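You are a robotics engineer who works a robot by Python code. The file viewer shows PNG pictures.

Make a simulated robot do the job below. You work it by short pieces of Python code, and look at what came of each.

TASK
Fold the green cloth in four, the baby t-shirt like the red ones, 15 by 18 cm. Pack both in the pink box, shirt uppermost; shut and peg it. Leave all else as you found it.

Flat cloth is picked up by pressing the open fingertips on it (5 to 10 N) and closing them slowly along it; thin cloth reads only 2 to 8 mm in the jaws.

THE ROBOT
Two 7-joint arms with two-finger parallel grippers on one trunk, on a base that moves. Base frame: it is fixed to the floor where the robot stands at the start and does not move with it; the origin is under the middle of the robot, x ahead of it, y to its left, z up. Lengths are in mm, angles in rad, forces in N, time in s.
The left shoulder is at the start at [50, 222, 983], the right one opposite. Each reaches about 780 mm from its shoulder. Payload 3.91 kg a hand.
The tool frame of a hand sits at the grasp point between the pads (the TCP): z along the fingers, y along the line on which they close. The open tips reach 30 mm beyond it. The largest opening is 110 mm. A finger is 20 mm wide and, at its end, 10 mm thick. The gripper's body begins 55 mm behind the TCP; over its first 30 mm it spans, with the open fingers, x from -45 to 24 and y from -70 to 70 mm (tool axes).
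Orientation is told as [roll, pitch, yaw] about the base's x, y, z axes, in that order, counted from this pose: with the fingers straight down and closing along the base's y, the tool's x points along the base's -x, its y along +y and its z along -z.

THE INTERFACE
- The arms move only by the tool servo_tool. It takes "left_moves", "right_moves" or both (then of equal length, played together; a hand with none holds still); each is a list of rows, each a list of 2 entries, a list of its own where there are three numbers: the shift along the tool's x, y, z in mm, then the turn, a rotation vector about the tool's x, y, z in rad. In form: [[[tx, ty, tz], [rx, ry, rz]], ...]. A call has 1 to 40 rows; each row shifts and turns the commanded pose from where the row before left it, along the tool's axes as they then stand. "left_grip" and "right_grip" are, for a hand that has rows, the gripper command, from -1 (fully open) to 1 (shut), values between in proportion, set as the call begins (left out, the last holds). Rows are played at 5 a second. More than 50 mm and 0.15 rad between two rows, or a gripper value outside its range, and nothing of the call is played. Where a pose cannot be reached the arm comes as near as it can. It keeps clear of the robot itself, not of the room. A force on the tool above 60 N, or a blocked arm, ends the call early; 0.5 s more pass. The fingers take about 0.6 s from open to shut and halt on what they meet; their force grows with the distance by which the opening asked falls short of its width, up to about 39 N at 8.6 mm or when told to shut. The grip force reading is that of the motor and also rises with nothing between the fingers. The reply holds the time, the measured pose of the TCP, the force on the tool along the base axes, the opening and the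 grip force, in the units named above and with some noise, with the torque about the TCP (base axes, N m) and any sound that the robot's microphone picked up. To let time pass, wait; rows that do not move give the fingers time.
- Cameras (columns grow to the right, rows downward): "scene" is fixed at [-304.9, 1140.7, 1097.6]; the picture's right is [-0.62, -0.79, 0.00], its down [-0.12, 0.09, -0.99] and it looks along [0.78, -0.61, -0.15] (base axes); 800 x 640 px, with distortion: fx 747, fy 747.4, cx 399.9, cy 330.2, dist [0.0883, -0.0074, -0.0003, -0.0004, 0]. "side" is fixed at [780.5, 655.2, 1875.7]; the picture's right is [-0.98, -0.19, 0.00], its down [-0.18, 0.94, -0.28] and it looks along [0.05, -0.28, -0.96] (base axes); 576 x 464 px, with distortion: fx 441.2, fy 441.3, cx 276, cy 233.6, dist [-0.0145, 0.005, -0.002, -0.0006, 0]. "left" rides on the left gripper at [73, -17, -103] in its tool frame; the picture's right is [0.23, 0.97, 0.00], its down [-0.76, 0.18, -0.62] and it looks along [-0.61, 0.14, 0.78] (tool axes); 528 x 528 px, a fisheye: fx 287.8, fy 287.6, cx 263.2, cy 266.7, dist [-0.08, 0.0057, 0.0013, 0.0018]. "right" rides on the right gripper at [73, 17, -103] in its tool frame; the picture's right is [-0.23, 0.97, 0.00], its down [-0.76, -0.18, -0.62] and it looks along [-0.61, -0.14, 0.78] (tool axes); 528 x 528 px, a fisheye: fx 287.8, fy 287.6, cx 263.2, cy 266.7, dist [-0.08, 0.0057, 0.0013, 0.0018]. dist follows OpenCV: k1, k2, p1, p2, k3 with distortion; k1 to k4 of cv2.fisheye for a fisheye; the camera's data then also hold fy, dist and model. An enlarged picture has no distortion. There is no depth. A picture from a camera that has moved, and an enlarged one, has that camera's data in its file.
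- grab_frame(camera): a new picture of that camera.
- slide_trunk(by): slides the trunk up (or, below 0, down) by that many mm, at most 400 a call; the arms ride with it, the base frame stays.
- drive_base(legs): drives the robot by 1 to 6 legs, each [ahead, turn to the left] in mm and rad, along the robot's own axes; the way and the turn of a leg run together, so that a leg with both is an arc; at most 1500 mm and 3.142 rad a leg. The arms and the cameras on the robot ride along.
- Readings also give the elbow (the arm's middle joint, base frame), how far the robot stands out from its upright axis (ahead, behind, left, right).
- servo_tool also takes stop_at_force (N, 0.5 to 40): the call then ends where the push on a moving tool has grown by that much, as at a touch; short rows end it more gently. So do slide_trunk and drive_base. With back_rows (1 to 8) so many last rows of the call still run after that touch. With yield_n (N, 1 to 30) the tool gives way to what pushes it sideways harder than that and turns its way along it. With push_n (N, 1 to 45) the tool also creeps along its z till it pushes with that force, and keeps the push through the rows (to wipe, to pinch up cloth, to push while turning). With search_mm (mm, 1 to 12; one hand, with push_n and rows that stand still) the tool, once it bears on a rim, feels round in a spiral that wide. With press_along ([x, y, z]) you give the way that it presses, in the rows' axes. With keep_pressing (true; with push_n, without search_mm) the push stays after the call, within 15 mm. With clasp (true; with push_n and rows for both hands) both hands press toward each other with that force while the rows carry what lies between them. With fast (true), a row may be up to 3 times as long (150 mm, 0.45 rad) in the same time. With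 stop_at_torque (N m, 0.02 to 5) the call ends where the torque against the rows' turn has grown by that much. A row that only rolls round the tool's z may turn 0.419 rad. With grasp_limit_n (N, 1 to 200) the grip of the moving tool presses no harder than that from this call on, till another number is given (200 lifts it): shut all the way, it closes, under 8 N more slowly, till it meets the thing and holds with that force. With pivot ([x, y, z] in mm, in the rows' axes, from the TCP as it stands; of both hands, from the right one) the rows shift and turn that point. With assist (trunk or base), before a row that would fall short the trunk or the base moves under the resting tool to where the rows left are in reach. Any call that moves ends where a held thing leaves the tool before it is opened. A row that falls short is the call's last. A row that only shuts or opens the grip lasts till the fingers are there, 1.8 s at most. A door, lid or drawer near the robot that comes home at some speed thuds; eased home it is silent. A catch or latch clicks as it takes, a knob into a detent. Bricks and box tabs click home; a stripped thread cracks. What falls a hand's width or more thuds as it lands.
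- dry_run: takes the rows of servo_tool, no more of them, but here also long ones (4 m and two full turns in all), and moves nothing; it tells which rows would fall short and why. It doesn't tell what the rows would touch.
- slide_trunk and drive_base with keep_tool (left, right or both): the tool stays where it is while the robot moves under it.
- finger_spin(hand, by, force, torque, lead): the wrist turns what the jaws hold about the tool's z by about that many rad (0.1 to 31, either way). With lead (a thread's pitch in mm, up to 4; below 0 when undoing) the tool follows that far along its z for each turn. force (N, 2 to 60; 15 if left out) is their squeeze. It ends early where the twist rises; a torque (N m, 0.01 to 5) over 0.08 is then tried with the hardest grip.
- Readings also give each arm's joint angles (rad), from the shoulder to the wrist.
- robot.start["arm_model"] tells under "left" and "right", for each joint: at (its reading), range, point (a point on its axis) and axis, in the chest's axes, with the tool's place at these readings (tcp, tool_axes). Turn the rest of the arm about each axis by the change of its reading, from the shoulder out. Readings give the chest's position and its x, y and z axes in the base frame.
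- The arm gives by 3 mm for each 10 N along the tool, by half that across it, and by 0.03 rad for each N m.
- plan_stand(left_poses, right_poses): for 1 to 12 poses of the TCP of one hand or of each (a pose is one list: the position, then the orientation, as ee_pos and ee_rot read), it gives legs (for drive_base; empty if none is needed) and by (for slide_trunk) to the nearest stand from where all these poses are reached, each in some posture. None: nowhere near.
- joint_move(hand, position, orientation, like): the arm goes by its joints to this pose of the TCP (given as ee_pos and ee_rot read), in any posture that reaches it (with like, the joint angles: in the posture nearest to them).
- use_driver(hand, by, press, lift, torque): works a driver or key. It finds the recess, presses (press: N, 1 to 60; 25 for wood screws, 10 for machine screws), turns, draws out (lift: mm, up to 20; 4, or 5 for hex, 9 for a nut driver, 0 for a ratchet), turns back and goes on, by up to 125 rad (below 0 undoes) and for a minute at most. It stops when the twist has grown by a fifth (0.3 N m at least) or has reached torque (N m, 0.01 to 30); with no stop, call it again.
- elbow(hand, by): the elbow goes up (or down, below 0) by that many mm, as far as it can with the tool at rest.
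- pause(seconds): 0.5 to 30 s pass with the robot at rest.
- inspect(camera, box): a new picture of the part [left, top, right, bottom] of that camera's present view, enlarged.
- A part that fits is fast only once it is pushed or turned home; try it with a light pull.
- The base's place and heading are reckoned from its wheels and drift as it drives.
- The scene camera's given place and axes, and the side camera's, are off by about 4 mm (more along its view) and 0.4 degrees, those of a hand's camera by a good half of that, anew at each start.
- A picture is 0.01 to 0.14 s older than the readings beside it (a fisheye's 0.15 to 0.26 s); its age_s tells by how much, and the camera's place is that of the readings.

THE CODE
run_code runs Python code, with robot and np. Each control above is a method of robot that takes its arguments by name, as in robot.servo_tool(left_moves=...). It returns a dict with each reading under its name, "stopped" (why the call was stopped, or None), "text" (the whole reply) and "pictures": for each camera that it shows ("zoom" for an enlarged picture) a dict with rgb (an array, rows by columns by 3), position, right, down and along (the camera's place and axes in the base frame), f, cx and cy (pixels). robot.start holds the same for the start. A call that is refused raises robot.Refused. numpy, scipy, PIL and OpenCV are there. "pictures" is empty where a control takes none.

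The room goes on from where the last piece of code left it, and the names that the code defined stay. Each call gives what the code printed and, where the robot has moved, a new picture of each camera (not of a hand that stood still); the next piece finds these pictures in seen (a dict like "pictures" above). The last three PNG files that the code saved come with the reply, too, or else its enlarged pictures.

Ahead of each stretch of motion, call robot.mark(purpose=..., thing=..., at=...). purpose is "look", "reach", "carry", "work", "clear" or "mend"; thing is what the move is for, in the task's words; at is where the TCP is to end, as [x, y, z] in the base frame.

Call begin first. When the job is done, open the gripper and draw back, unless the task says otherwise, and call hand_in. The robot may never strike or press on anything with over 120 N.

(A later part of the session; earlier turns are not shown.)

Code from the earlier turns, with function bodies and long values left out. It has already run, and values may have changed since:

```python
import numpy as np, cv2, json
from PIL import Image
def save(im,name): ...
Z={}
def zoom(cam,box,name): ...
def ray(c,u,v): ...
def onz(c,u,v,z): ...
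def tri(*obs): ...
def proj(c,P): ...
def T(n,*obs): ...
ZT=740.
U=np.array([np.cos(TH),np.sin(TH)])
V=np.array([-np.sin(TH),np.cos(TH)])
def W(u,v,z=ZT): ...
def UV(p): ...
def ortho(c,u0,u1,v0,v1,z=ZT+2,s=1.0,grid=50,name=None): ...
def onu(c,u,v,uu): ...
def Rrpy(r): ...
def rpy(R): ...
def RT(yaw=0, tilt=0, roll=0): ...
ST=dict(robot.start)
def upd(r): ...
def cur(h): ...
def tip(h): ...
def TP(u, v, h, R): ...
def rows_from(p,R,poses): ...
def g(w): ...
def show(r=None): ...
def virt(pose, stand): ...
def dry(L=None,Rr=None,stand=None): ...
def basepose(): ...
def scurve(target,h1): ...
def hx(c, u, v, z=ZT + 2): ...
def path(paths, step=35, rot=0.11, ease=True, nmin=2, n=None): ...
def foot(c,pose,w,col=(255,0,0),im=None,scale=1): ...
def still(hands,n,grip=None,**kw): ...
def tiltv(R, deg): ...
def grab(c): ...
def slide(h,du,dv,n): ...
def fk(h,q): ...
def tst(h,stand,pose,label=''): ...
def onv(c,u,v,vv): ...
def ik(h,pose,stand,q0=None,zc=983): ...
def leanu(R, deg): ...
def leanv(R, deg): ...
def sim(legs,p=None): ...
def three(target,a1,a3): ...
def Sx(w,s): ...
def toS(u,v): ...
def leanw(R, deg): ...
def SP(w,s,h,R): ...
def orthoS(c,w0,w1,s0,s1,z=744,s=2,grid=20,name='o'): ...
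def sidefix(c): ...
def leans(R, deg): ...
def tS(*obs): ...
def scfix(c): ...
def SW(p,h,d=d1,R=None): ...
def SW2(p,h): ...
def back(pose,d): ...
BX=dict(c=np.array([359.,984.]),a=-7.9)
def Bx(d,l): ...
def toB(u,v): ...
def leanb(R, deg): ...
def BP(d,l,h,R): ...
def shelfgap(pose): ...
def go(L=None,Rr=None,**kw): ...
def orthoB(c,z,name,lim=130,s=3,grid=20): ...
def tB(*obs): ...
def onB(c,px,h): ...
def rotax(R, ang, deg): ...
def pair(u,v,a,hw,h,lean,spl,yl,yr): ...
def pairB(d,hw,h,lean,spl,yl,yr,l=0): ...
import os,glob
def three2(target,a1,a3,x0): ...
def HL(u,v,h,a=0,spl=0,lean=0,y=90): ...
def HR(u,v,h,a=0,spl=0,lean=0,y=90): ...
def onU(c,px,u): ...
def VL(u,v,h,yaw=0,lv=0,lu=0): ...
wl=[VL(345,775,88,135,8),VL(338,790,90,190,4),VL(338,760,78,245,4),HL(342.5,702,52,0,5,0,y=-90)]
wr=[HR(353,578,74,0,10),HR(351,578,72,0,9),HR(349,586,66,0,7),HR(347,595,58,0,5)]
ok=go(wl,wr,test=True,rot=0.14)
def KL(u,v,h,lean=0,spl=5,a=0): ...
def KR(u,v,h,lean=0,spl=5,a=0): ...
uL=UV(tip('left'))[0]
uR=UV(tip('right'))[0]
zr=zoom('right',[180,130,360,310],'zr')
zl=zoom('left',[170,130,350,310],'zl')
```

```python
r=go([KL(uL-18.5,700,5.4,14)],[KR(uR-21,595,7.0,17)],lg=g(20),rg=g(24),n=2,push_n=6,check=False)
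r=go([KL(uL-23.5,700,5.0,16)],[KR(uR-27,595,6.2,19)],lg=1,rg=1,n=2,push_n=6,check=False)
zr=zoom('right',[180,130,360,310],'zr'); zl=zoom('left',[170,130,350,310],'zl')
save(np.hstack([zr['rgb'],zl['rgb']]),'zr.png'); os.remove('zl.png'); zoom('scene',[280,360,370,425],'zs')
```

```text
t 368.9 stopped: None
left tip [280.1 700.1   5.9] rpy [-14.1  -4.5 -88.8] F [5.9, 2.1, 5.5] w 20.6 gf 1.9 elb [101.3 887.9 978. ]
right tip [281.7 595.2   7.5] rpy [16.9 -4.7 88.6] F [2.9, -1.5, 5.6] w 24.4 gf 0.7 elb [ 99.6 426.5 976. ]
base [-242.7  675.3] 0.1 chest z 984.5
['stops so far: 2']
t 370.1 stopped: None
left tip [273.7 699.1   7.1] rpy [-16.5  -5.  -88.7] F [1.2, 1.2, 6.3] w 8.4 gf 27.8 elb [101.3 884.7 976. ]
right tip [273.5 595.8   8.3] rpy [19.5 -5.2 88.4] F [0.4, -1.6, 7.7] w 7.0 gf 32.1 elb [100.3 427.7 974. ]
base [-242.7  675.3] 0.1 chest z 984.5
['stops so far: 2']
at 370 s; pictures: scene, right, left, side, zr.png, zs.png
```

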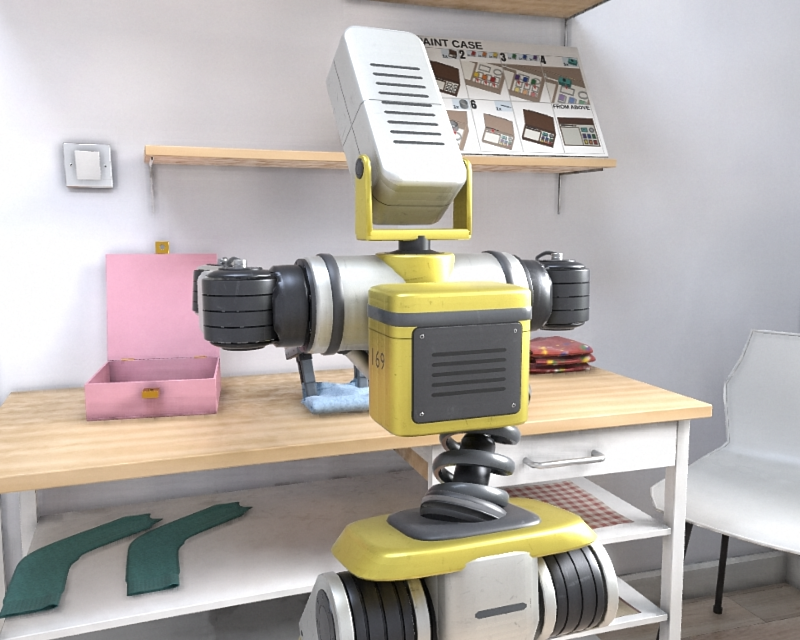

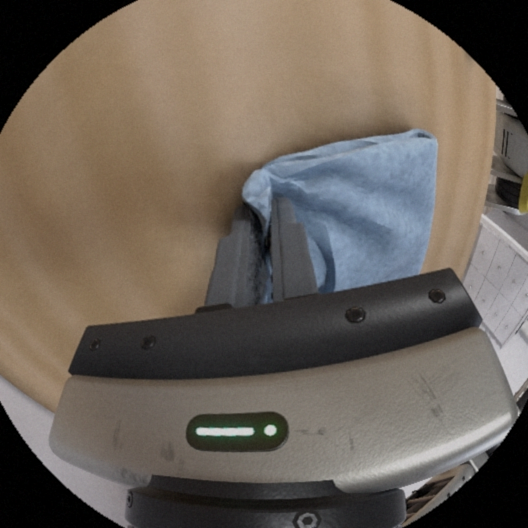

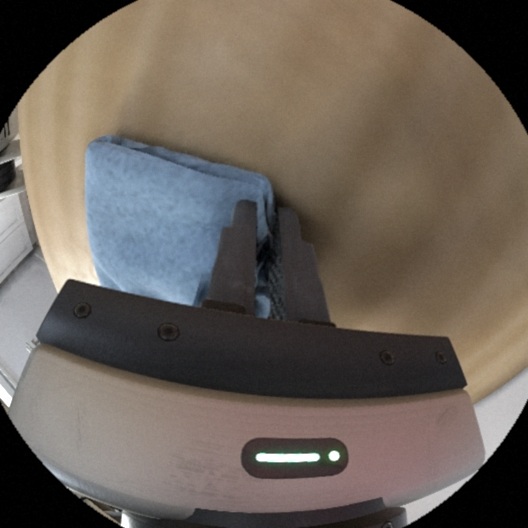

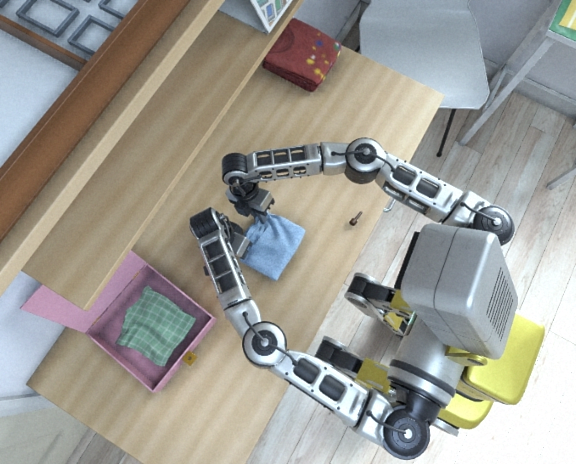

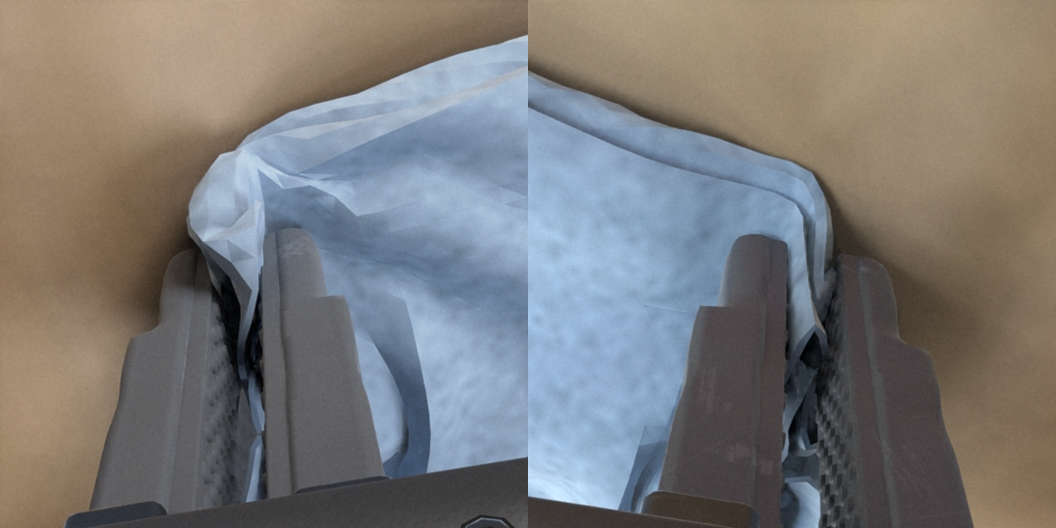

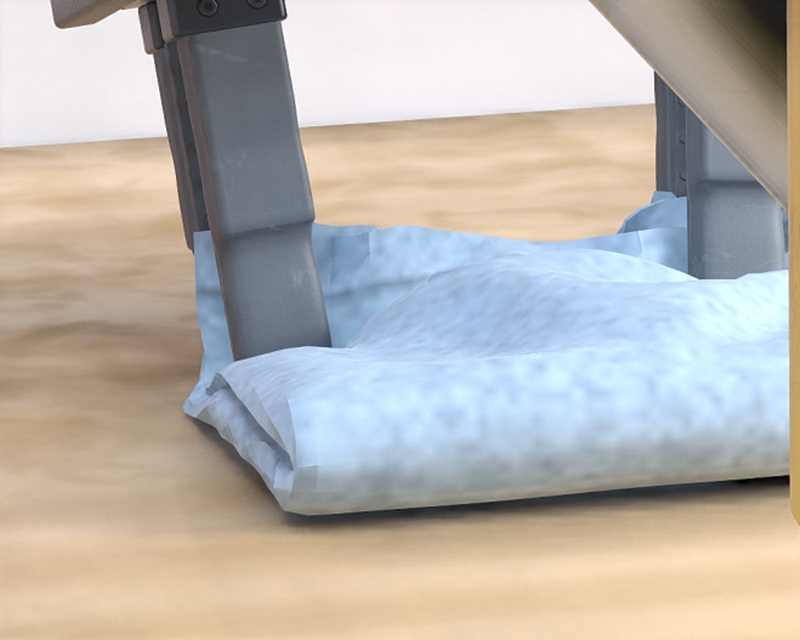

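```python
wl=[KL(262,700.5,48,13),KL(225,701,108,7),KL(190,701,165,0),KL(180,701,232,-8)]
wr=[KR(262,595,49,15),KR(225,594.5,109,8),KR(190,594.5,166,0),KR(180,594.5,233,-8)]
ok=go(wl,wr,test=True,step=24)
if ok:
    robot.mark(purpose='carry',thing='folded baby t-shirt to the pink box',at=[float(x) for x in wl[-1][0]])
    r=go(wl,wr,step=24)
    zr=zoom('right',[150,70,390,310],'zr'); zl=zoom('left',[150,70,390,310],'zl')
    save(np.hstack([zr['rgb'],zl['rgb']]),'zr.png'); os.remove('zl.png'); zoom('scene',[260,240,400,400],'zs')
```

```text
14 rows: every row is in reach
t 373.4 stopped: None
left tip [179.8 701.5 227.3] rpy [  8.2  -4.9 -90.9] F [0.7, 1.5, -4.0] w 7.8 gf 29.4 elb [  60.6  984.9 1109. ]
right tip [181.2 594.9 229.8] rpy [-7.8 -4.2 90.5] F [0.2, 0.0, -0.8] w 6.7 gf 30.0 elb [  46.7  324.8 1098. ]
base [-242.7  675.3] 0.1 chest z 984.5
['stops so far: 2']
at 373 s; pictures: scene, right, left, side, zr.png, zs.png
```

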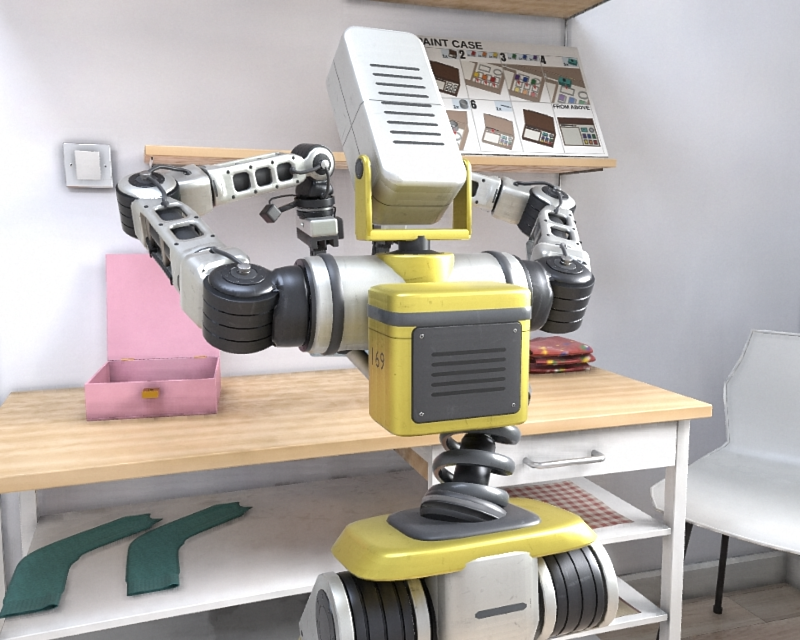

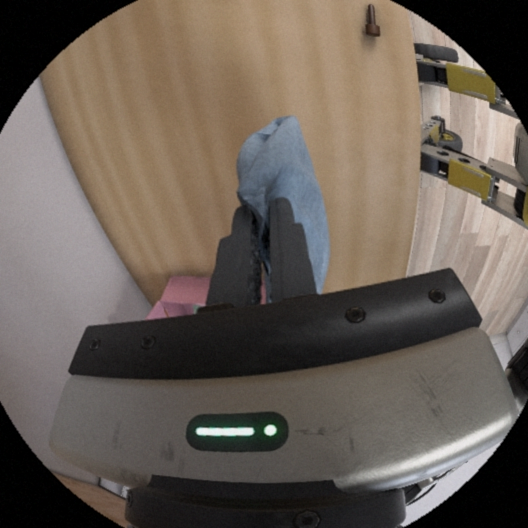

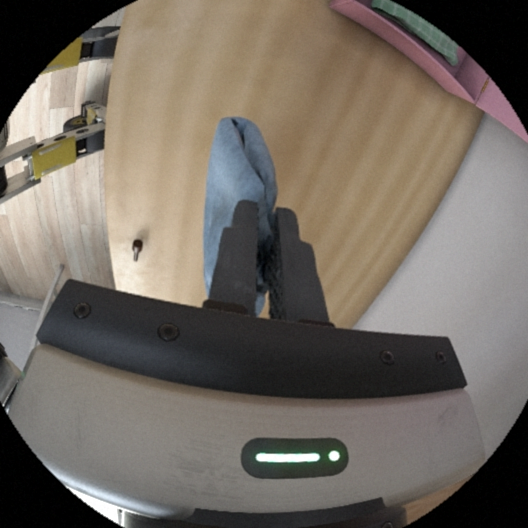

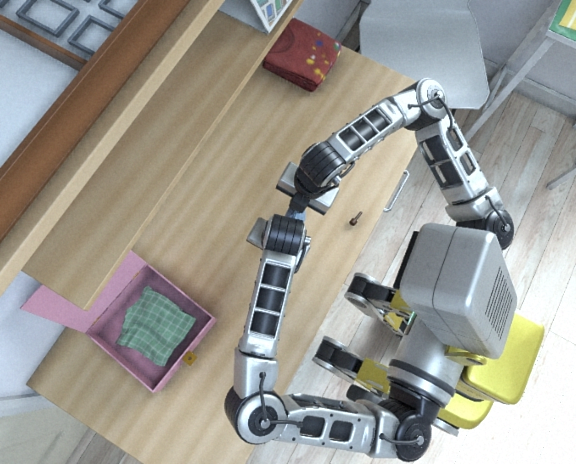

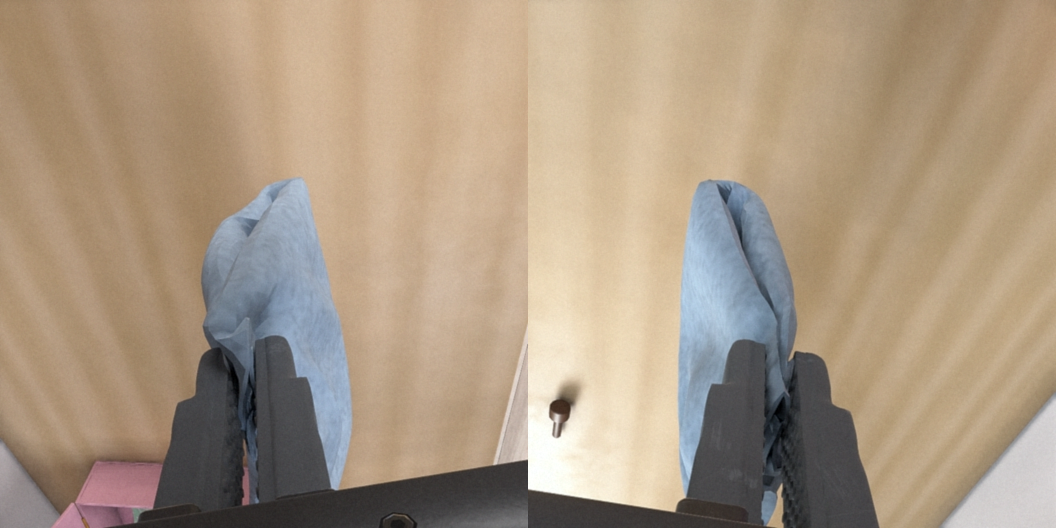

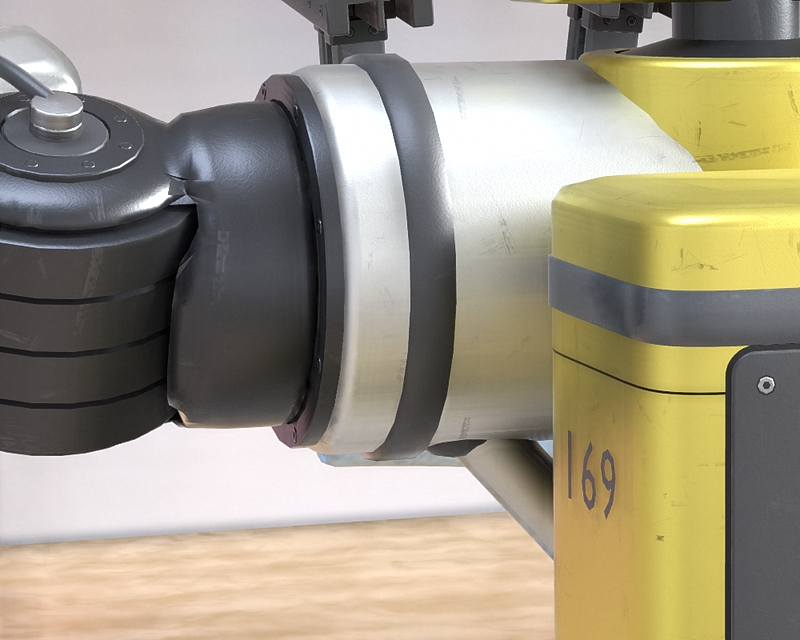

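```python
print('bottom',onU(Z['zs'],(330,464),185),onU(Z['zs'],(420,467),185))
def BL(d,l,h,lean,spl=5): return KL(*Bx(d,l),h,lean,spl,BX['a'])
def BR(d,l,h,lean,spl=5): return KR(*Bx(d,l),h,lean,spl,BX['a'])
lay=[(-60,228,-18),(30,200,-30),(72,160,-36),(30,105,-38),(-40,48,-35)]
def lidpose(ang,tilt,R=235,yaw=180):
    a=np.radians(ang); Rm=rotax(RT(BX['a']+yaw),BX['a'],-tilt); p=W(*Bx(107-R*np.cos(a),3),ZT+68+R*np.sin(a))
    return p+8*Rm[:,2]-30*Rm[:,2],Rm
lid=[lidpose(105,80),lidpose(85,80),lidpose(60,70),lidpose(30,55),lidpose(0,40)]
def pegs(t0): return [TP(53,483,6,rotax(RT(-280),80,t0)),TP(150,750,150,rotax(RT(-280),80,0)),TP(255,988,120,rotax(RT(-279),81,t0-90)),TP(255,988,78,rotax(RT(-279),81,t0-90))]
qL0=np.array(ST['left_joint angles']); qR0=np.array(ST['right_joint angles']); print(qL0,qR0)
for stand in[(-247,930,-4),(-247,870,0),(-247,860,4)]:
    print('stand',stand)
    for nm,h,seq,q in[('layL','left',[BL(d,53,hh,le) for d,hh,le in lay],qL0),('layR','right',[BR(d,-53,hh,le) for d,hh,le in lay],qR0),('lidL','left',lid,np.r_[qL0[:6],1.0]),('lidR','right',lid,np.r_[qR0[:6],1.0]),('peg45','right',pegs(45),qR0),('peg30','right',pegs(30),qR0)]:
        out=[]
        for s_ in seq:
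            q,e=ik(h,s_,stand,q); out.append(f"e{e:.0f} g{shelfgap(s_):.0f} q4={q[3]:.1f} q5={q[4]:.1f} q6={q[5]:.1f} q7={q[6]:.1f}")
        print(' ',nm,' | '.join(out))
```

```text
bottom [185.  721.9 107.4] [185.  679.8 103.4]
[ 2.   0.4 -1.5  1.6 -1.3  1.7  2.9] [ 2.   0.5 -1.4  1.7 -1.3  1.7  2.8]
stand (-247, 930, -4)
  layL e0 g69 q4=1.3 q5=-1.4 q6=1.6 q7=2.3 | e0 g54 q4=1.1 q5=-1.6 q6=1.3 q7=2.2 | e0 g84 q4=1.0 q5=-1.7 q6=1.1 q7=2.1 | e0 g150 q4=1.4 q5=-1.9 q6=1.0 q7=2.4 | e0 g220 q4=1.7 q5=-2.0 q6=1.0 q7=2.6
  layR e0 g59 q4=1.0 q5=-1.5 q6=1.6 q7=2.6 | e0 g37 q4=0.7 q5=-1.6 q6=1.3 q7=2.5 | e0 g69 q4=0.6 q5=-1.7 q6=1.2 q7=2.5 | e0 g143 q4=1.1 q5=-1.9 q6=1.1 q7=2.8 | e0 g217 q4=1.4 q5=-2.2 q6=1.3 q7=3.0
  lidL e0 g67 q4=0.8 q5=-2.5 q6=0.6 q7=1.2 | e0 g79 q4=1.4 q5=-2.6 q6=0.9 q7=1.4 | e0 g131 q4=1.8 q5=-2.4 q6=1.2 q7=1.4 | e0 g215 q4=2.1 q5=-2.3 q6=1.3 q7=1.5 | e0 g272 q4=2.1 q5=-2.2 q6=1.3 q7=1.5
  lidR e30 g67 q4=0.2 q5=-2.7 q6=0.7 q7=1.2 | e0 g79 q4=0.8 q5=-2.7 q6=1.1 q7=1.4 | e0 g131 q4=1.3 q5=-2.6 q6=1.5 q7=1.4 | e0 g215 q4=1.5 q5=-2.4 q6=1.7 q7=1.6 | e0 g272 q4=1.5 q5=-2.3 q6=1.7 q7=1.6
  peg45 e0 g345 q4=2.2 q5=-2.1 q6=1.9 q7=2.7 | e0 g164 q4=1.8 q5=-1.3 q6=1.7 q7=2.8 | e0 g161 q4=1.5 q5=-1.3 q6=1.0 q7=2.7 | e0 g197 q4=1.5 q5=-1.4 q6=0.9 q7=2.7
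  peg30 e0 g326 q4=2.2 q5=-2.0 q6=1.8 q7=2.5 | e0 g164 q4=1.8 q5=-1.3 q6=1.7 q7=2.8 | e0 g203 q4=1.5 q5=-1.3 q6=0.8 q7=2.5 | e0 g240 q4=1.5 q5=-1.3 q6=0.8 q7=2.5
stand (-247, 870, 0)
  layL e0 g69 q4=1.2 q5=-1.4 q6=1.6 q7=2.1 | e0 g54 q4=1.0 q5=-1.6 q6=1.3 q7=2.0 | e0 g84 q4=0.9 q5=-1.6 q6=1.1 q7=2.0 | e0 g150 q4=1.3 q5=-1.8 q6=1.0 q7=2.2 | e0 g220 q4=1.7 q5=-1.9 q6=1.0 q7=2.4
  layR e0 g59 q4=0.9 q5=-1.5 q6=1.6 q7=2.7 | e0 g37 q4=0.6 q5=-1.6 q6=1.4 q7=2.5 | e0 g69 q4=0.5 q5=-1.7 q6=1.2 q7=2.5 | e0 g143 q4=1.0 q5=-1.9 q6=1.2 q7=2.9 | e0 g217 q4=1.3 q5=-2.3 q6=1.4 q7=3.0
  lidL e0 g67 q4=0.8 q5=-2.4 q6=0.5 q7=1.1 | e0 g79 q4=1.4 q5=-2.6 q6=0.8 q7=1.3 | e0 g131 q4=1.8 q5=-2.4 q6=1.1 q7=1.3 | e0 g215 q4=2.1 q5=-2.3 q6=1.2 q7=1.3 | e0 g272 q4=2.1 q5=-2.2 q6=1.2 q7=1.4
  lidR e41 g67 q4=0.2 q5=-2.7 q6=0.8 q7=1.3 | e0 g79 q4=0.5 q5=-2.7 q6=1.1 q7=1.3 | e0 g131 q4=1.1 q5=-2.6 q6=1.5 q7=1.4 | e0 g215 q4=1.3 q5=-2.4 q6=1.7 q7=1.6 | e0 g272 q4=1.4 q5=-2.4 q6=1.7 q7=1.6
  peg45 e0 g345 q4=2.2 q5=-1.9 q6=2.0 q7=2.9 | e0 g164 q4=1.9 q5=-1.3 q6=1.7 q7=3.0 | e0 g161 q4=1.4 q5=-1.4 q6=1.0 q7=2.8 | e0 g197 q4=1.4 q5=-1.5 q6=0.9 q7=2.8
  peg30 e0 g326 q4=2.3 q5=-1.9 q6=1.9 q7=2.7 | e0 g164 q4=1.9 q5=-1.3 q6=1.7 q7=3.0 | e0 g203 q4=1.5 q5=-1.4 q6=0.8 q7=2.7 | e0 g240 q4=1.5 q5=-1.4 q6=0.7 q7=2.6
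stand (-247, 860, 4)
  layL e0 g69 q4=1.1 q5=-1.4 q6=1.6 q7=2.1 | e0 g54 q4=0.9 q5=-1.5 q6=1.3 q7=1.9 | e0 g84 q4=0.8 q5=-1.6 q6=1.1 q7=1.9 | e0 g150 q4=1.2 q5=-1.8 q6=1.0 q7=2.2 | e0 g220 q4=1.6 q5=-1.9 q6=1.0 q7=2.4
  layR e0 g59 q4=0.9 q5=-1.5 q6=1.6 q7=2.7 | e0 g37 q4=0.7 q5=-1.6 q6=1.4 q7=2.6 | e0 g69 q4=0.7 q5=-1.7 q6=1.2 q7=2.6 | e0 g143 q4=1.1 q5=-1.9 q6=1.2 q7=2.9 | e0 g217 q4=1.4 q5=-2.4 q6=1.5 q7=3.0
  lidL e0 g67 q4=0.7 q5=-2.3 q6=0.4 q7=1.0 | e0 g79 q4=1.3 q5=-2.6 q6=0.7 q7=1.3 | e0 g131 q4=1.8 q5=-2.4 q6=1.0 q7=1.3 | e0 g215 q4=2.1 q5=-2.2 q6=1.1 q7=1.3 | e0 g272 q4=2.1 q5=-2.2 q6=1.1 q7=1.3
  lidR e32 g67 q4=0.2 q5=-2.7 q6=0.8 q7=1.2 | e0 g79 q4=0.6 q5=-2.7 q6=1.2 q7=1.4 | e0 g131 q4=1.1 q5=-2.6 q6=1.6 q7=1.5 | e0 g215 q4=1.4 q5=-2.5 q6=1.8 q7=1.6 | e0 g272 q4=1.4 q5=-2.4 q6=1.7 q7=1.7
  peg45 e0 g345 q4=2.3 q5=-1.9 q6=2.0 q7=3.0 | e0 g164 q4=1.9 q5=-1.2 q6=1.6 q7=3.0 | e0 g161 q4=1.5 q5=-1.3 q6=0.8 q7=2.8 | e0 g197 q4=1.5 q5=-1.3 q6=0.8 q7=2.8
  peg30 e0 g326 q4=2.3 q5=-1.9 q6=1.9 q7=2.8 | e0 g164 q4=1.9 q5=-1.2 q6=1.6 q7=3.0 | e0 g203 q4=1.6 q5=-1.3 q6=0.6 q7=2.7 | e0 g240 q4=1.6 q5=-1.3 q6=0.5 q7=2.7
at 373 s; pictures: none, as the robot has not moved
```

```python
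stand=(-249,975,-4)
for nm,h,seq,q in[('layL','left',[BL(d,53,hh,le) for d,hh,le in lay],qL0),('layR','right',[BR(d,-53,hh,le) for d,hh,le in lay],qR0),('lidL','left',lid,np.r_[qL0[:6],1.0]),('peg45','right',pegs(45),qR0)]:
    out=[]; bad=False
    for s_ in seq:
        q,e=ik(h,s_,stand,q); out.append(f"e{e:.0f} q4={q[3]:.1f} q5={q[4]:.1f} q6={q[5]:.1f} q7={q[6]:.2f}")
    print(' ',nm,' | '.join(out))
legs=three2(stand,-130,85,[80,280]); print(legs,sim(legs))
s2=sim(legs[:2])
print([round(float(sim([[legs[2][0]*f,legs[2][1]*f]],s2)[0]+266*np.cos(np.radians(abs(sim([[legs[2][0]*f,legs[2][1]*f]],s2)[2])-45)))) for f in np.linspace(0,1,8)])
print([round(float(sim([[legs[0][0]*f,legs[0][1]*f]])[0]+266*np.cos(np.radians(abs(sim([[legs[0][0]*f,legs[0][1]*f]])[2])-45)))) for f in np.linspace(0,1,8)])
p=cur('left')[0]; loc=np.array(ST['chest axes'])@(p-np.array(ST['chest position'])); hd=np.radians(stand[2])
tgt=W(stand[0]+loc[0]*np.cos(hd)-loc[1]*np.sin(hd),stand[1]+loc[0]*np.sin(hd)+loc[1]*np.cos(hd),p[2])
robot.mark(purpose='carry',thing='folded baby t-shirt to the pink box',at=[float(x) for x in tgt])
r=robot.drive_base(legs=legs); show(r)
```

```text
layL e0 q4=1.2 q5=-1.4 q6=1.6 q7=2.31 | e0 q4=1.0 q5=-1.6 q6=1.3 q7=2.19 | e0 q4=0.9 q5=-1.7 q6=1.1 q7=2.17 | e0 q4=1.3 q5=-1.9 q6=1.0 q7=2.46 | e0 q4=1.6 q5=-2.0 q6=1.1 q7=2.69
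  layR e0 q4=1.1 q5=-1.5 q6=1.6 q7=2.60 | e0 q4=0.9 q5=-1.6 q6=1.3 q7=2.47 | e0 q4=0.8 q5=-1.7 q6=1.2 q7=2.46 | e0 q4=1.2 q5=-1.9 q6=1.1 q7=2.78 | e0 q4=1.5 q5=-2.1 q6=1.2 q7=3.00
  lidL e0 q4=0.6 q5=-2.4 q6=0.6 q7=1.20 | e0 q4=1.3 q5=-2.6 q6=0.9 q7=1.49 | e0 q4=1.7 q5=-2.4 q6=1.1 q7=1.53 | e0 q4=2.0 q5=-2.2 q6=1.3 q7=1.61 | e0 q4=2.0 q5=-2.2 q6=1.2 q7=1.64
  peg45 e0 q4=2.1 q5=-2.2 q6=1.9 q7=2.49 | e0 q4=1.8 q5=-1.3 q6=1.8 q7=2.71 | e0 q4=1.5 q5=-1.3 q6=1.0 q7=2.61 | e0 q4=1.5 q5=-1.3 q6=1.0 q7=2.57
[[-130, 1.5015997909988066], [330.953139373774, 0.0], [85, -1.573280189705508]] [-249.  975.   -4.]
[-106, -70, -43, -27, -22, -28, -46, -48]
[-54, -37, -29, -31, -43, -64, -93, -129]
t 383.2 stopped: None
left tip [197.6 954.3 227.2] rpy [  8.1  -4.9 -97.3] F [-0.6, -1.5, -2.3] w 7.5 gf 28.2 elb [ 110.7 1249.4 1109. ]
right tip [187.3 848.3 229.9] rpy [-8.  -4.7 84.2] F [1.8, 0.1, 0.4] w 6.4 gf 28.8 elb [  22.4  593.4 1097. ]
base [-229.4  975.4] -6.4 chest z 984.5
at 383 s; pictures: scene, right, left, side
```

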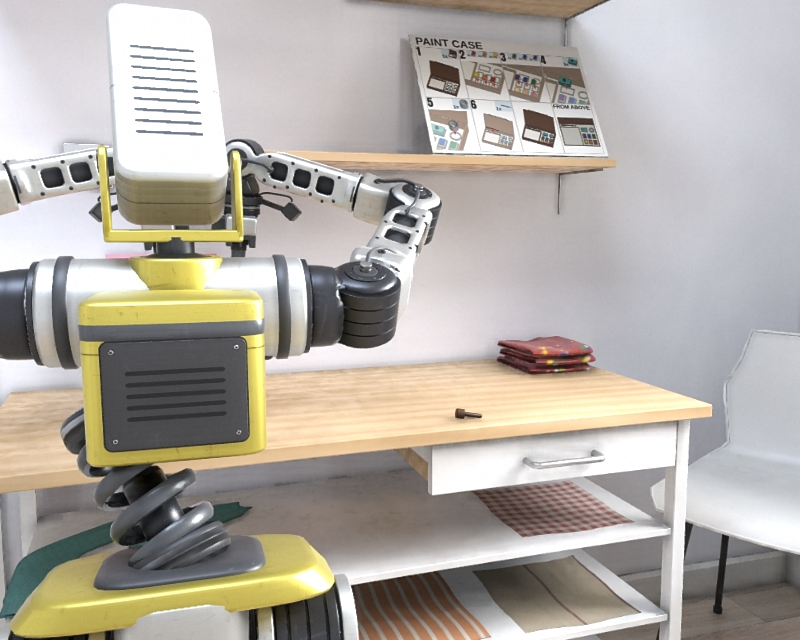

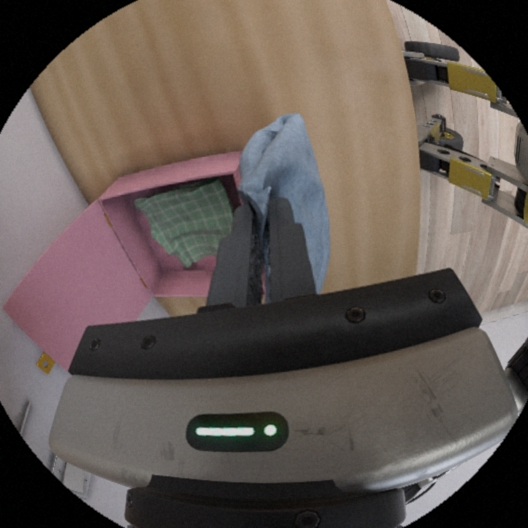

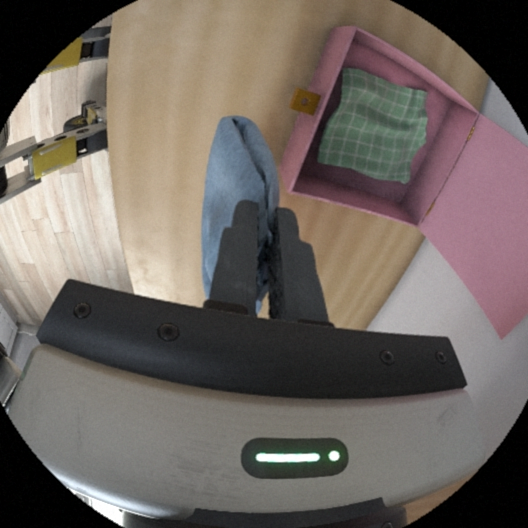

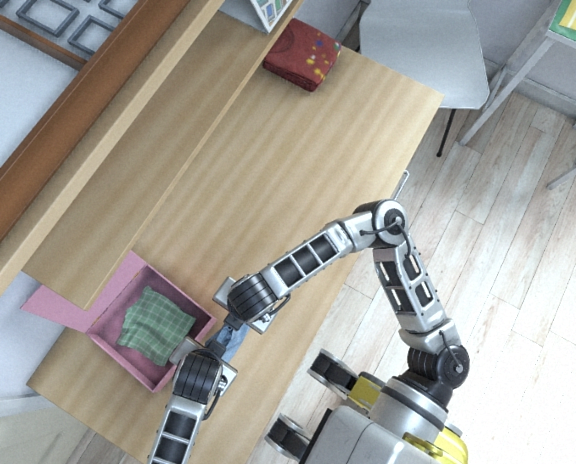

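```python
zl=zoom('left',[270,10,500,240],'zl'); zr=zoom('right',[70,130,270,330],'zr')
orthoB(seen['left'],ZT+68,'o1',lim=140,s=2.5); a=np.array(Image.open('o1.png'))
orthoB(seen['right'],ZT+68,'o1',lim=140,s=2.5); b=np.array(Image.open('o1.png')); save(np.hstack([a,b]),'o1.png')
```

```text
at 385 s; pictures: zl.png, zr.png, o1.png
```

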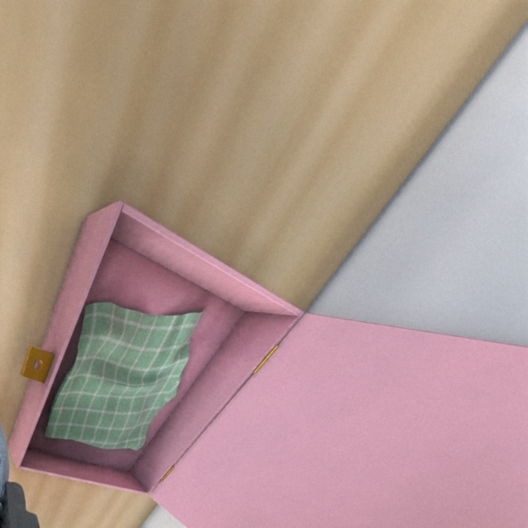

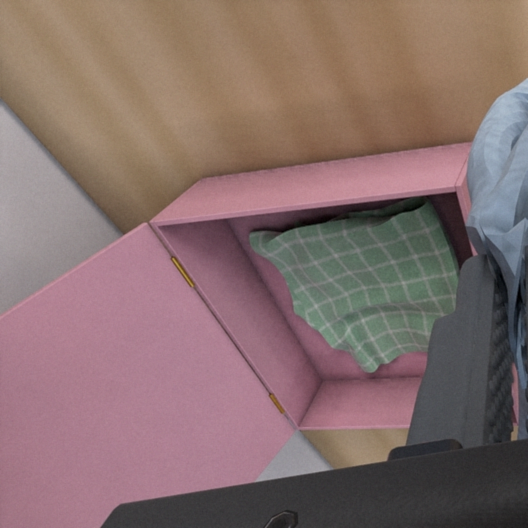

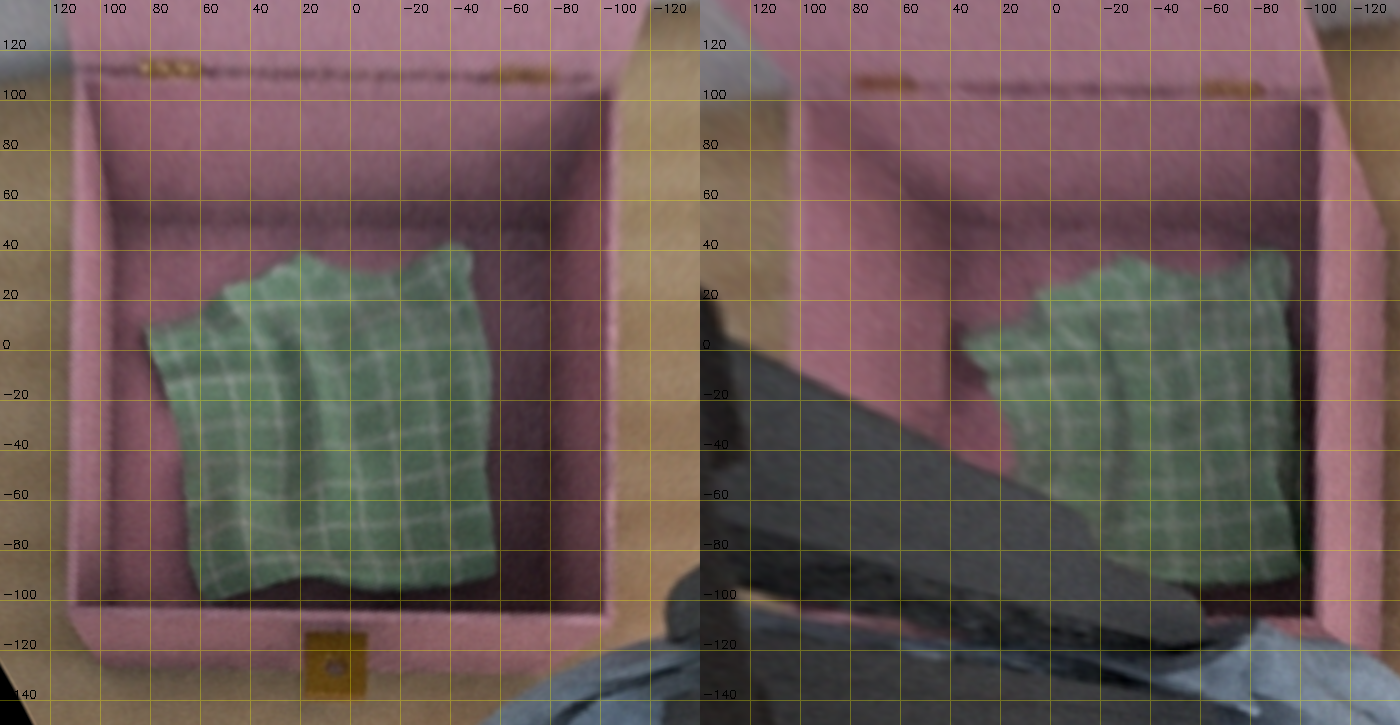

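```python
BX['a']=-9.7
def BL(d,l,h,lean,spl=5,da=0): return KL(*Bx(d,l),h,lean,spl,BX['a']+da)
def BR(d,l,h,lean,spl=5,da=0): return KR(*Bx(d,l),h,lean,spl,BX['a']+da)
lay=[(-75,226,-19,-22),(20,205,-30,-3),(68,168,-36,0),(70,142,-37,0),(44,121,-38,0),(10,98,-38,0),(-15,71,-37,0),(-27,48,-36,0)]
for da in (0,4,8):
    wl=[BL(d,53+dl,h,le) for d,h,le,dl in lay]; wr=[BR(d,-53+dl,h,le,da=da*min(1,i/5)) for i,(d,h,le,dl) in enumerate(lay)]
    o=path({'left':wl,'right':wr},22,0.11,True); print(da,min(shelfgap(p) for h in o for p in o[h]))
    ok=go(wl,wr,test=True,step=22)
    if ok: break
if ok:
    robot.mark(purpose='carry',thing='folded baby t-shirt into the pink box',at=[float(x) for x in wl[-1][0]])
    r=go(wl,wr,step=22)
    zr=zoom('right',[120,40,420,340],'zr'); zl=zoom('left',[110,40,410,340],'zl'); zoom('side',[70,250,230,400],'zd')
    save(np.hstack([zr['rgb'],zl['rgb']]),'zr.png'); os.remove('zl.png')
```

```text
0 40.588128401420306
25 rows: every row is in reach
t 390.9 stopped: None
left tip [ 359.5 1025.3   48.7] rpy [  36.1   -4.1 -102.6] F [0.5, 0.9, -1.5] w 7.5 gf 28.1 elb [ 112.3 1325.  1000. ]
right tip [341.2 922.2  48.3] rpy [-36.1  -4.3  83.4] F [0.2, -0.7, 0.7] w 6.4 gf 28.9 elb [ 81.9 666.7 993. ]
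base [-229.3  975.4] -6.4 chest z 982.1
['stops so far: 2']
at 391 s; pictures: scene, right, left, side, zd.png, zr.png
```

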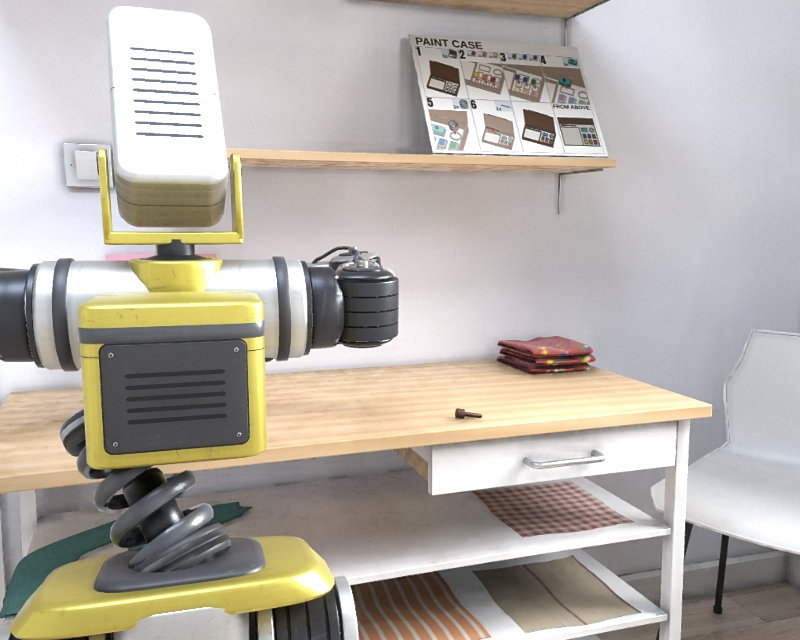

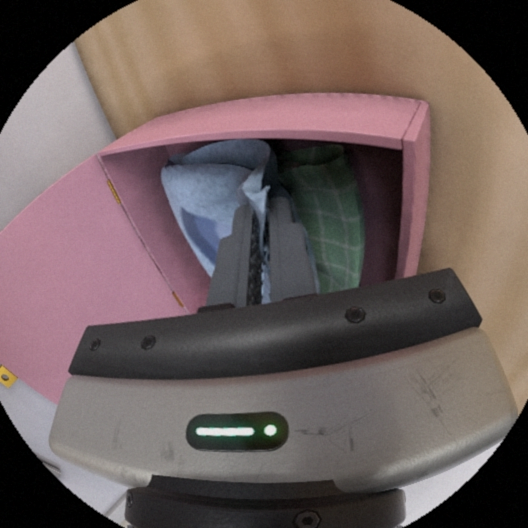

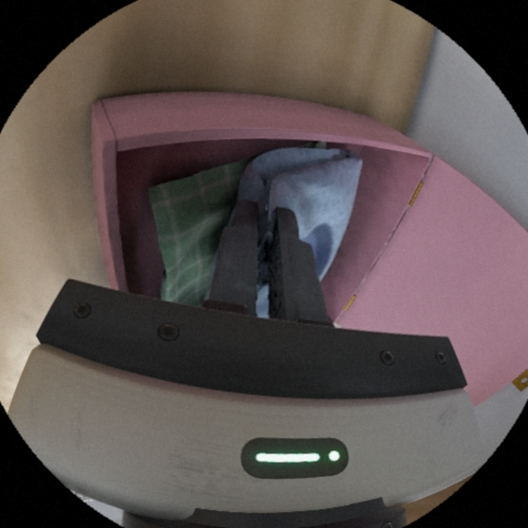

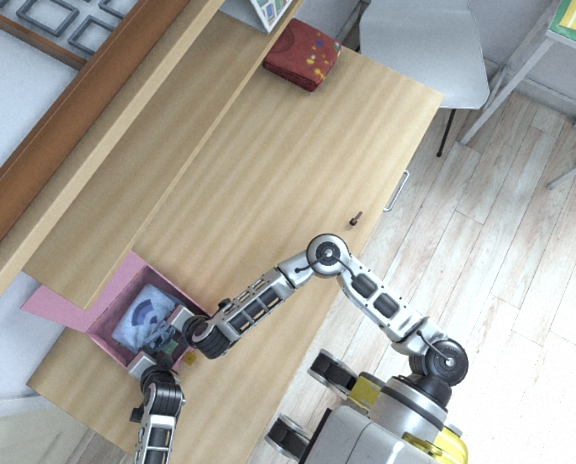

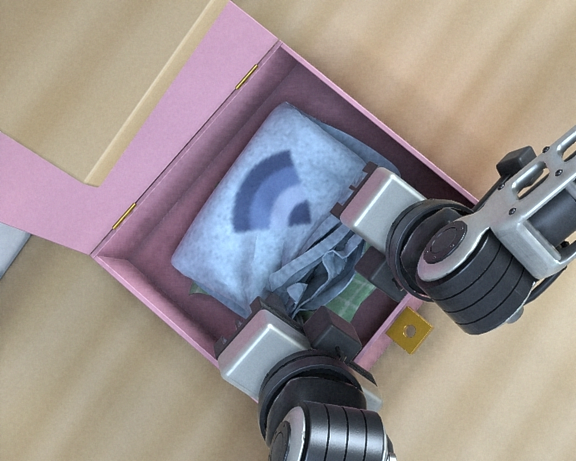

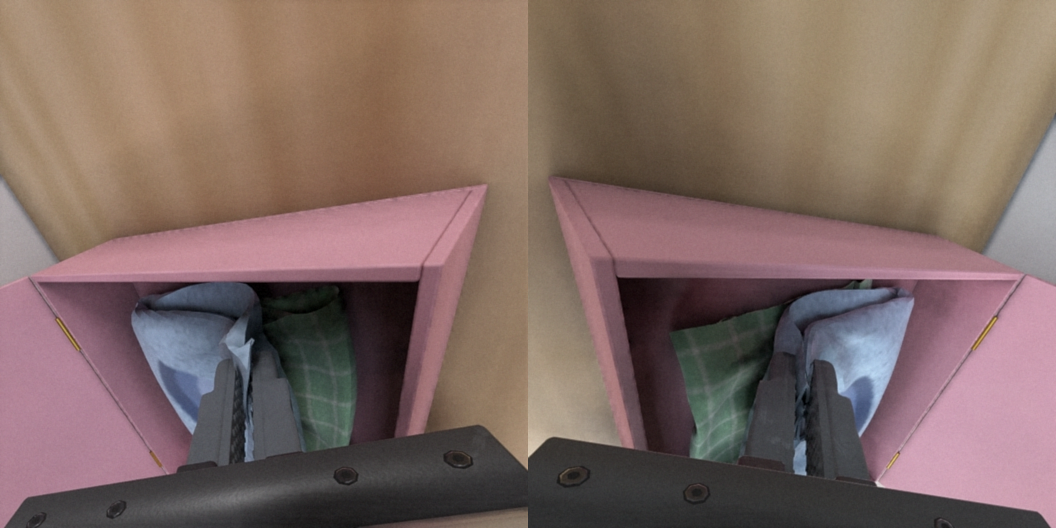

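```python
zd=Z['zd']; SOFF=np.zeros(3)
cs=[onB(zd,p,68) for p in [(280,42),(92,253)]]; print(cs, onB(zd,(409,329),57))
hole=onB(zd,(409,329),57)
m=(cs[0]+cs[1])/2; off=np.array([107,0])-m; print(off)
uv=np.array(Bx(*off))-np.array(Bx(0,0)); SOFF=np.r_[uv[0]*U+uv[1]*V,0]; print(uv)
orthoB(sidefix(zd),ZT+35,'o1',lim=130,s=3)
sd=sidefix(zd)
print('R nose',tB((sd,287,102),(Z['zr'],133,312)),'L nose',tB((sd,172,262),(Z['zl'],912-528,292)))
```

```text
[array([ 86.8, -95.1]), array([ 81.7, 118.1])] [-144.8    3.9]
[ 22.8 -11.5]
[ 20.5 -15.2]
R nose (array([ 83.8, -70.9,  26.7]), [2.2, 2.2]) L nose (array([65.5, 81.6, 29.5]), [3.0, 3.0])
at 391 s; pictures: o1.png
```

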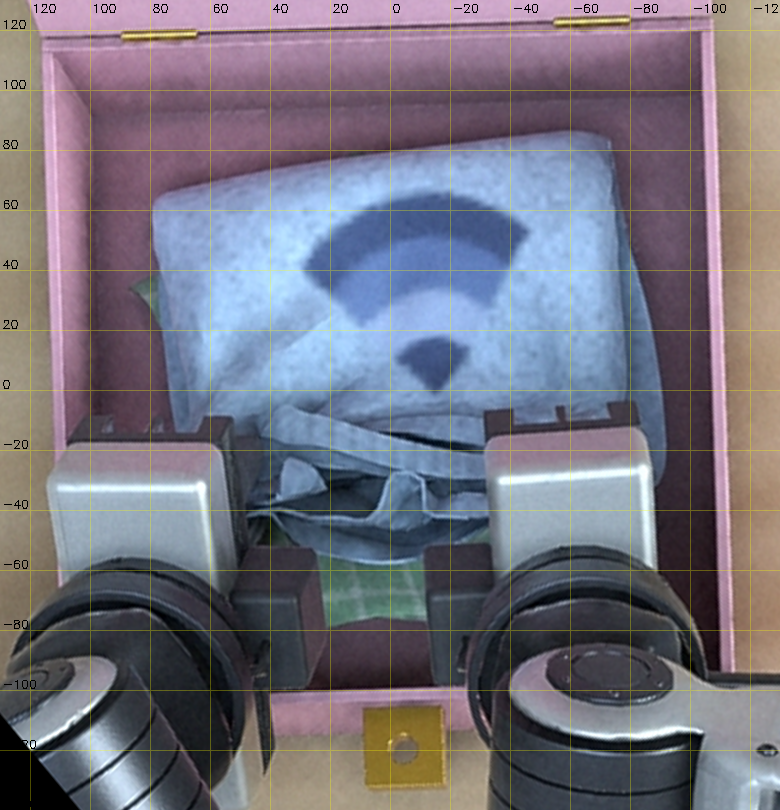

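```python
robot.mark(purpose='carry',thing='folded baby t-shirt into the pink box',at=[float(x) for x in BL(-19,53,39,-36)[0]])
r=go([BL(-19,53,39,-36)],[BR(-24,-53,39,-36)],n=3)
wl=[BL(-43,53,48,-36),BL(-62,54,70,-35),BL(-82,62,118,-30)]; wr=[BR(-46,-53,48,-36),BR(-63,-54,70,-35),BR(-82,-62,118,-30)]
robot.mark(purpose='clear',thing='folded baby t-shirt',at=[float(x) for x in wl[-1][0]])
r=still(['left','right'],2,grip=g(32))
r=go(wl,wr,step=16)
zd=zoom('side',[70,250,230,400],'zd'); orthoB(sidefix(zd),ZT+35,'o1',lim=130,s=3); os.remove('zd.png')
```

```text
t 392.3 stopped: None
left tip [ 368.2 1025.3   38.4] rpy [  36.1   -4.  -102.7] F [-1.3, 0.6, 0.1] w 7.5 gf 27.9 elb [ 114.8 1320.6  996. ]
right tip [345.1 920.3  38.9] rpy [-36.1  -3.7  83. ] F [1.2, 2.0, 0.3] w 6.4 gf 28.9 elb [ 82.2 668.9 973. ]
base [-229.3  975.4] -6.4 chest z 984.1
['stops so far: 2']
t 398.1 stopped: None
left tip [ 368.2 1025.1   38.8] rpy [  36.1   -4.1 -102.7] F [-0.8, 1.1, -0.3] w 32.5 gf 0.1 elb [ 114.8 1320.6  996. ]
right tip [345.  920.4  39.2] rpy [-36.2  -3.8  83. ] F [1.1, 1.1, 0.2] w 32.2 gf 0.0 elb [ 82.2 668.9 974. ]
base [-229.3  975.4] -6.4 chest z 984.1
['stops so far: 2']
t 400.4 stopped: None
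left tip [ 306.2 1043.9  117.7] rpy [  30.1   -4.1 -102.2] F [0.9, -0.3, -2.6] w 32.5 gf 0.1 elb [  94.7 1348.6 1034. ]
right tip [286.5 921.5 118.3] rpy [-30.1  -4.4  82.9] F [2.0, 1.2, -0.6] w 32.2 gf 0.1 elb [ 77.9 653.7 998. ]
base [-229.3  975.4] -6.4 chest z 984.5
['stops so far: 2']
at 400 s; pictures: scene, right, left, side, o1.png
```

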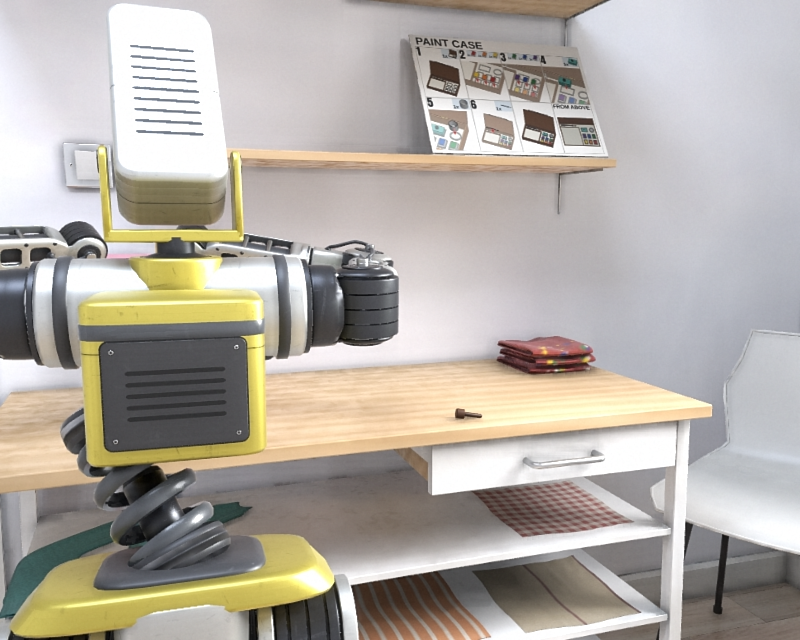

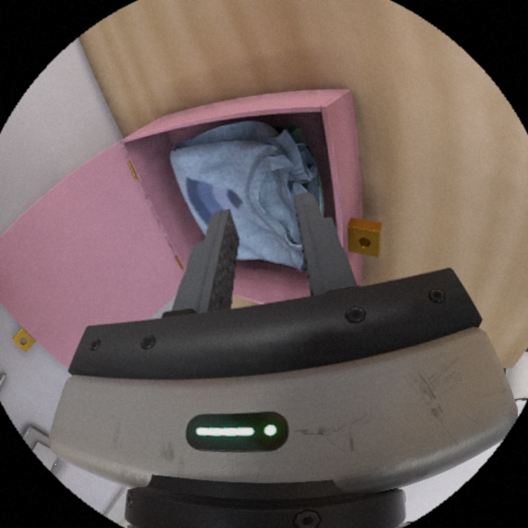

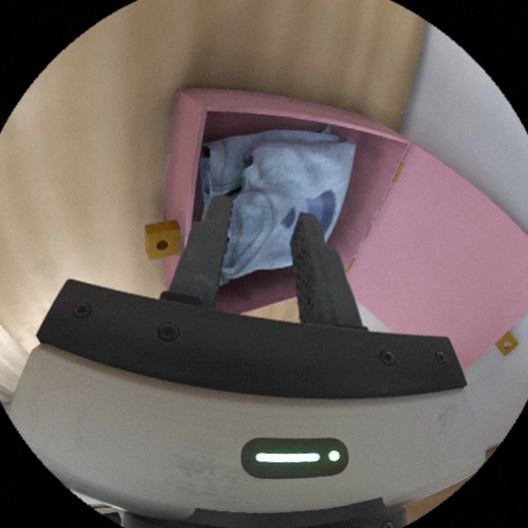

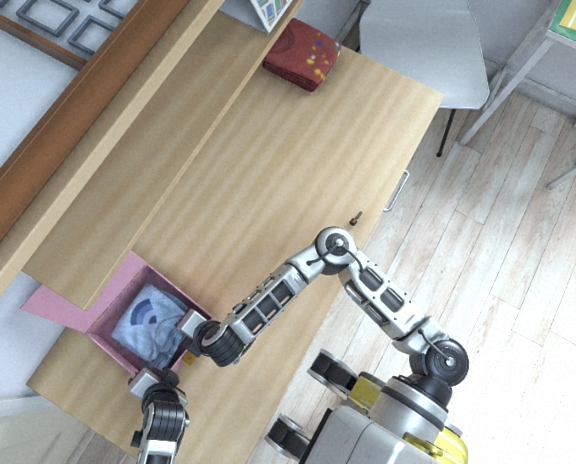

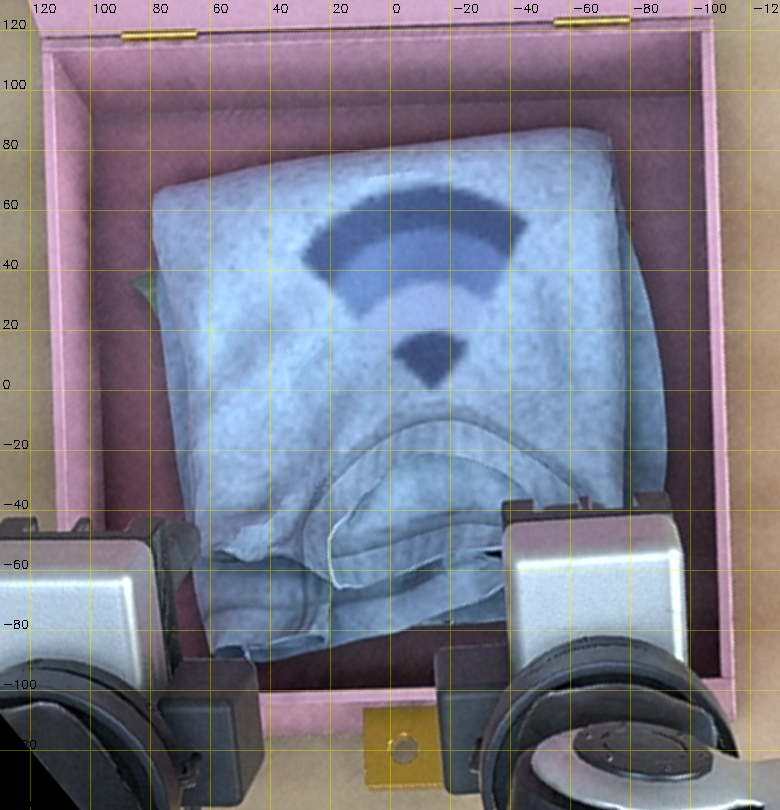

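```python
zr=zoom('right',[160,110,340,290],'zr'); zl=zoom('left',[190,115,370,295],'zl'); zoom('side',[105,280,200,375],'zd')
```

```text
at 400 s; pictures: zr.png, zl.png, zd.png
```

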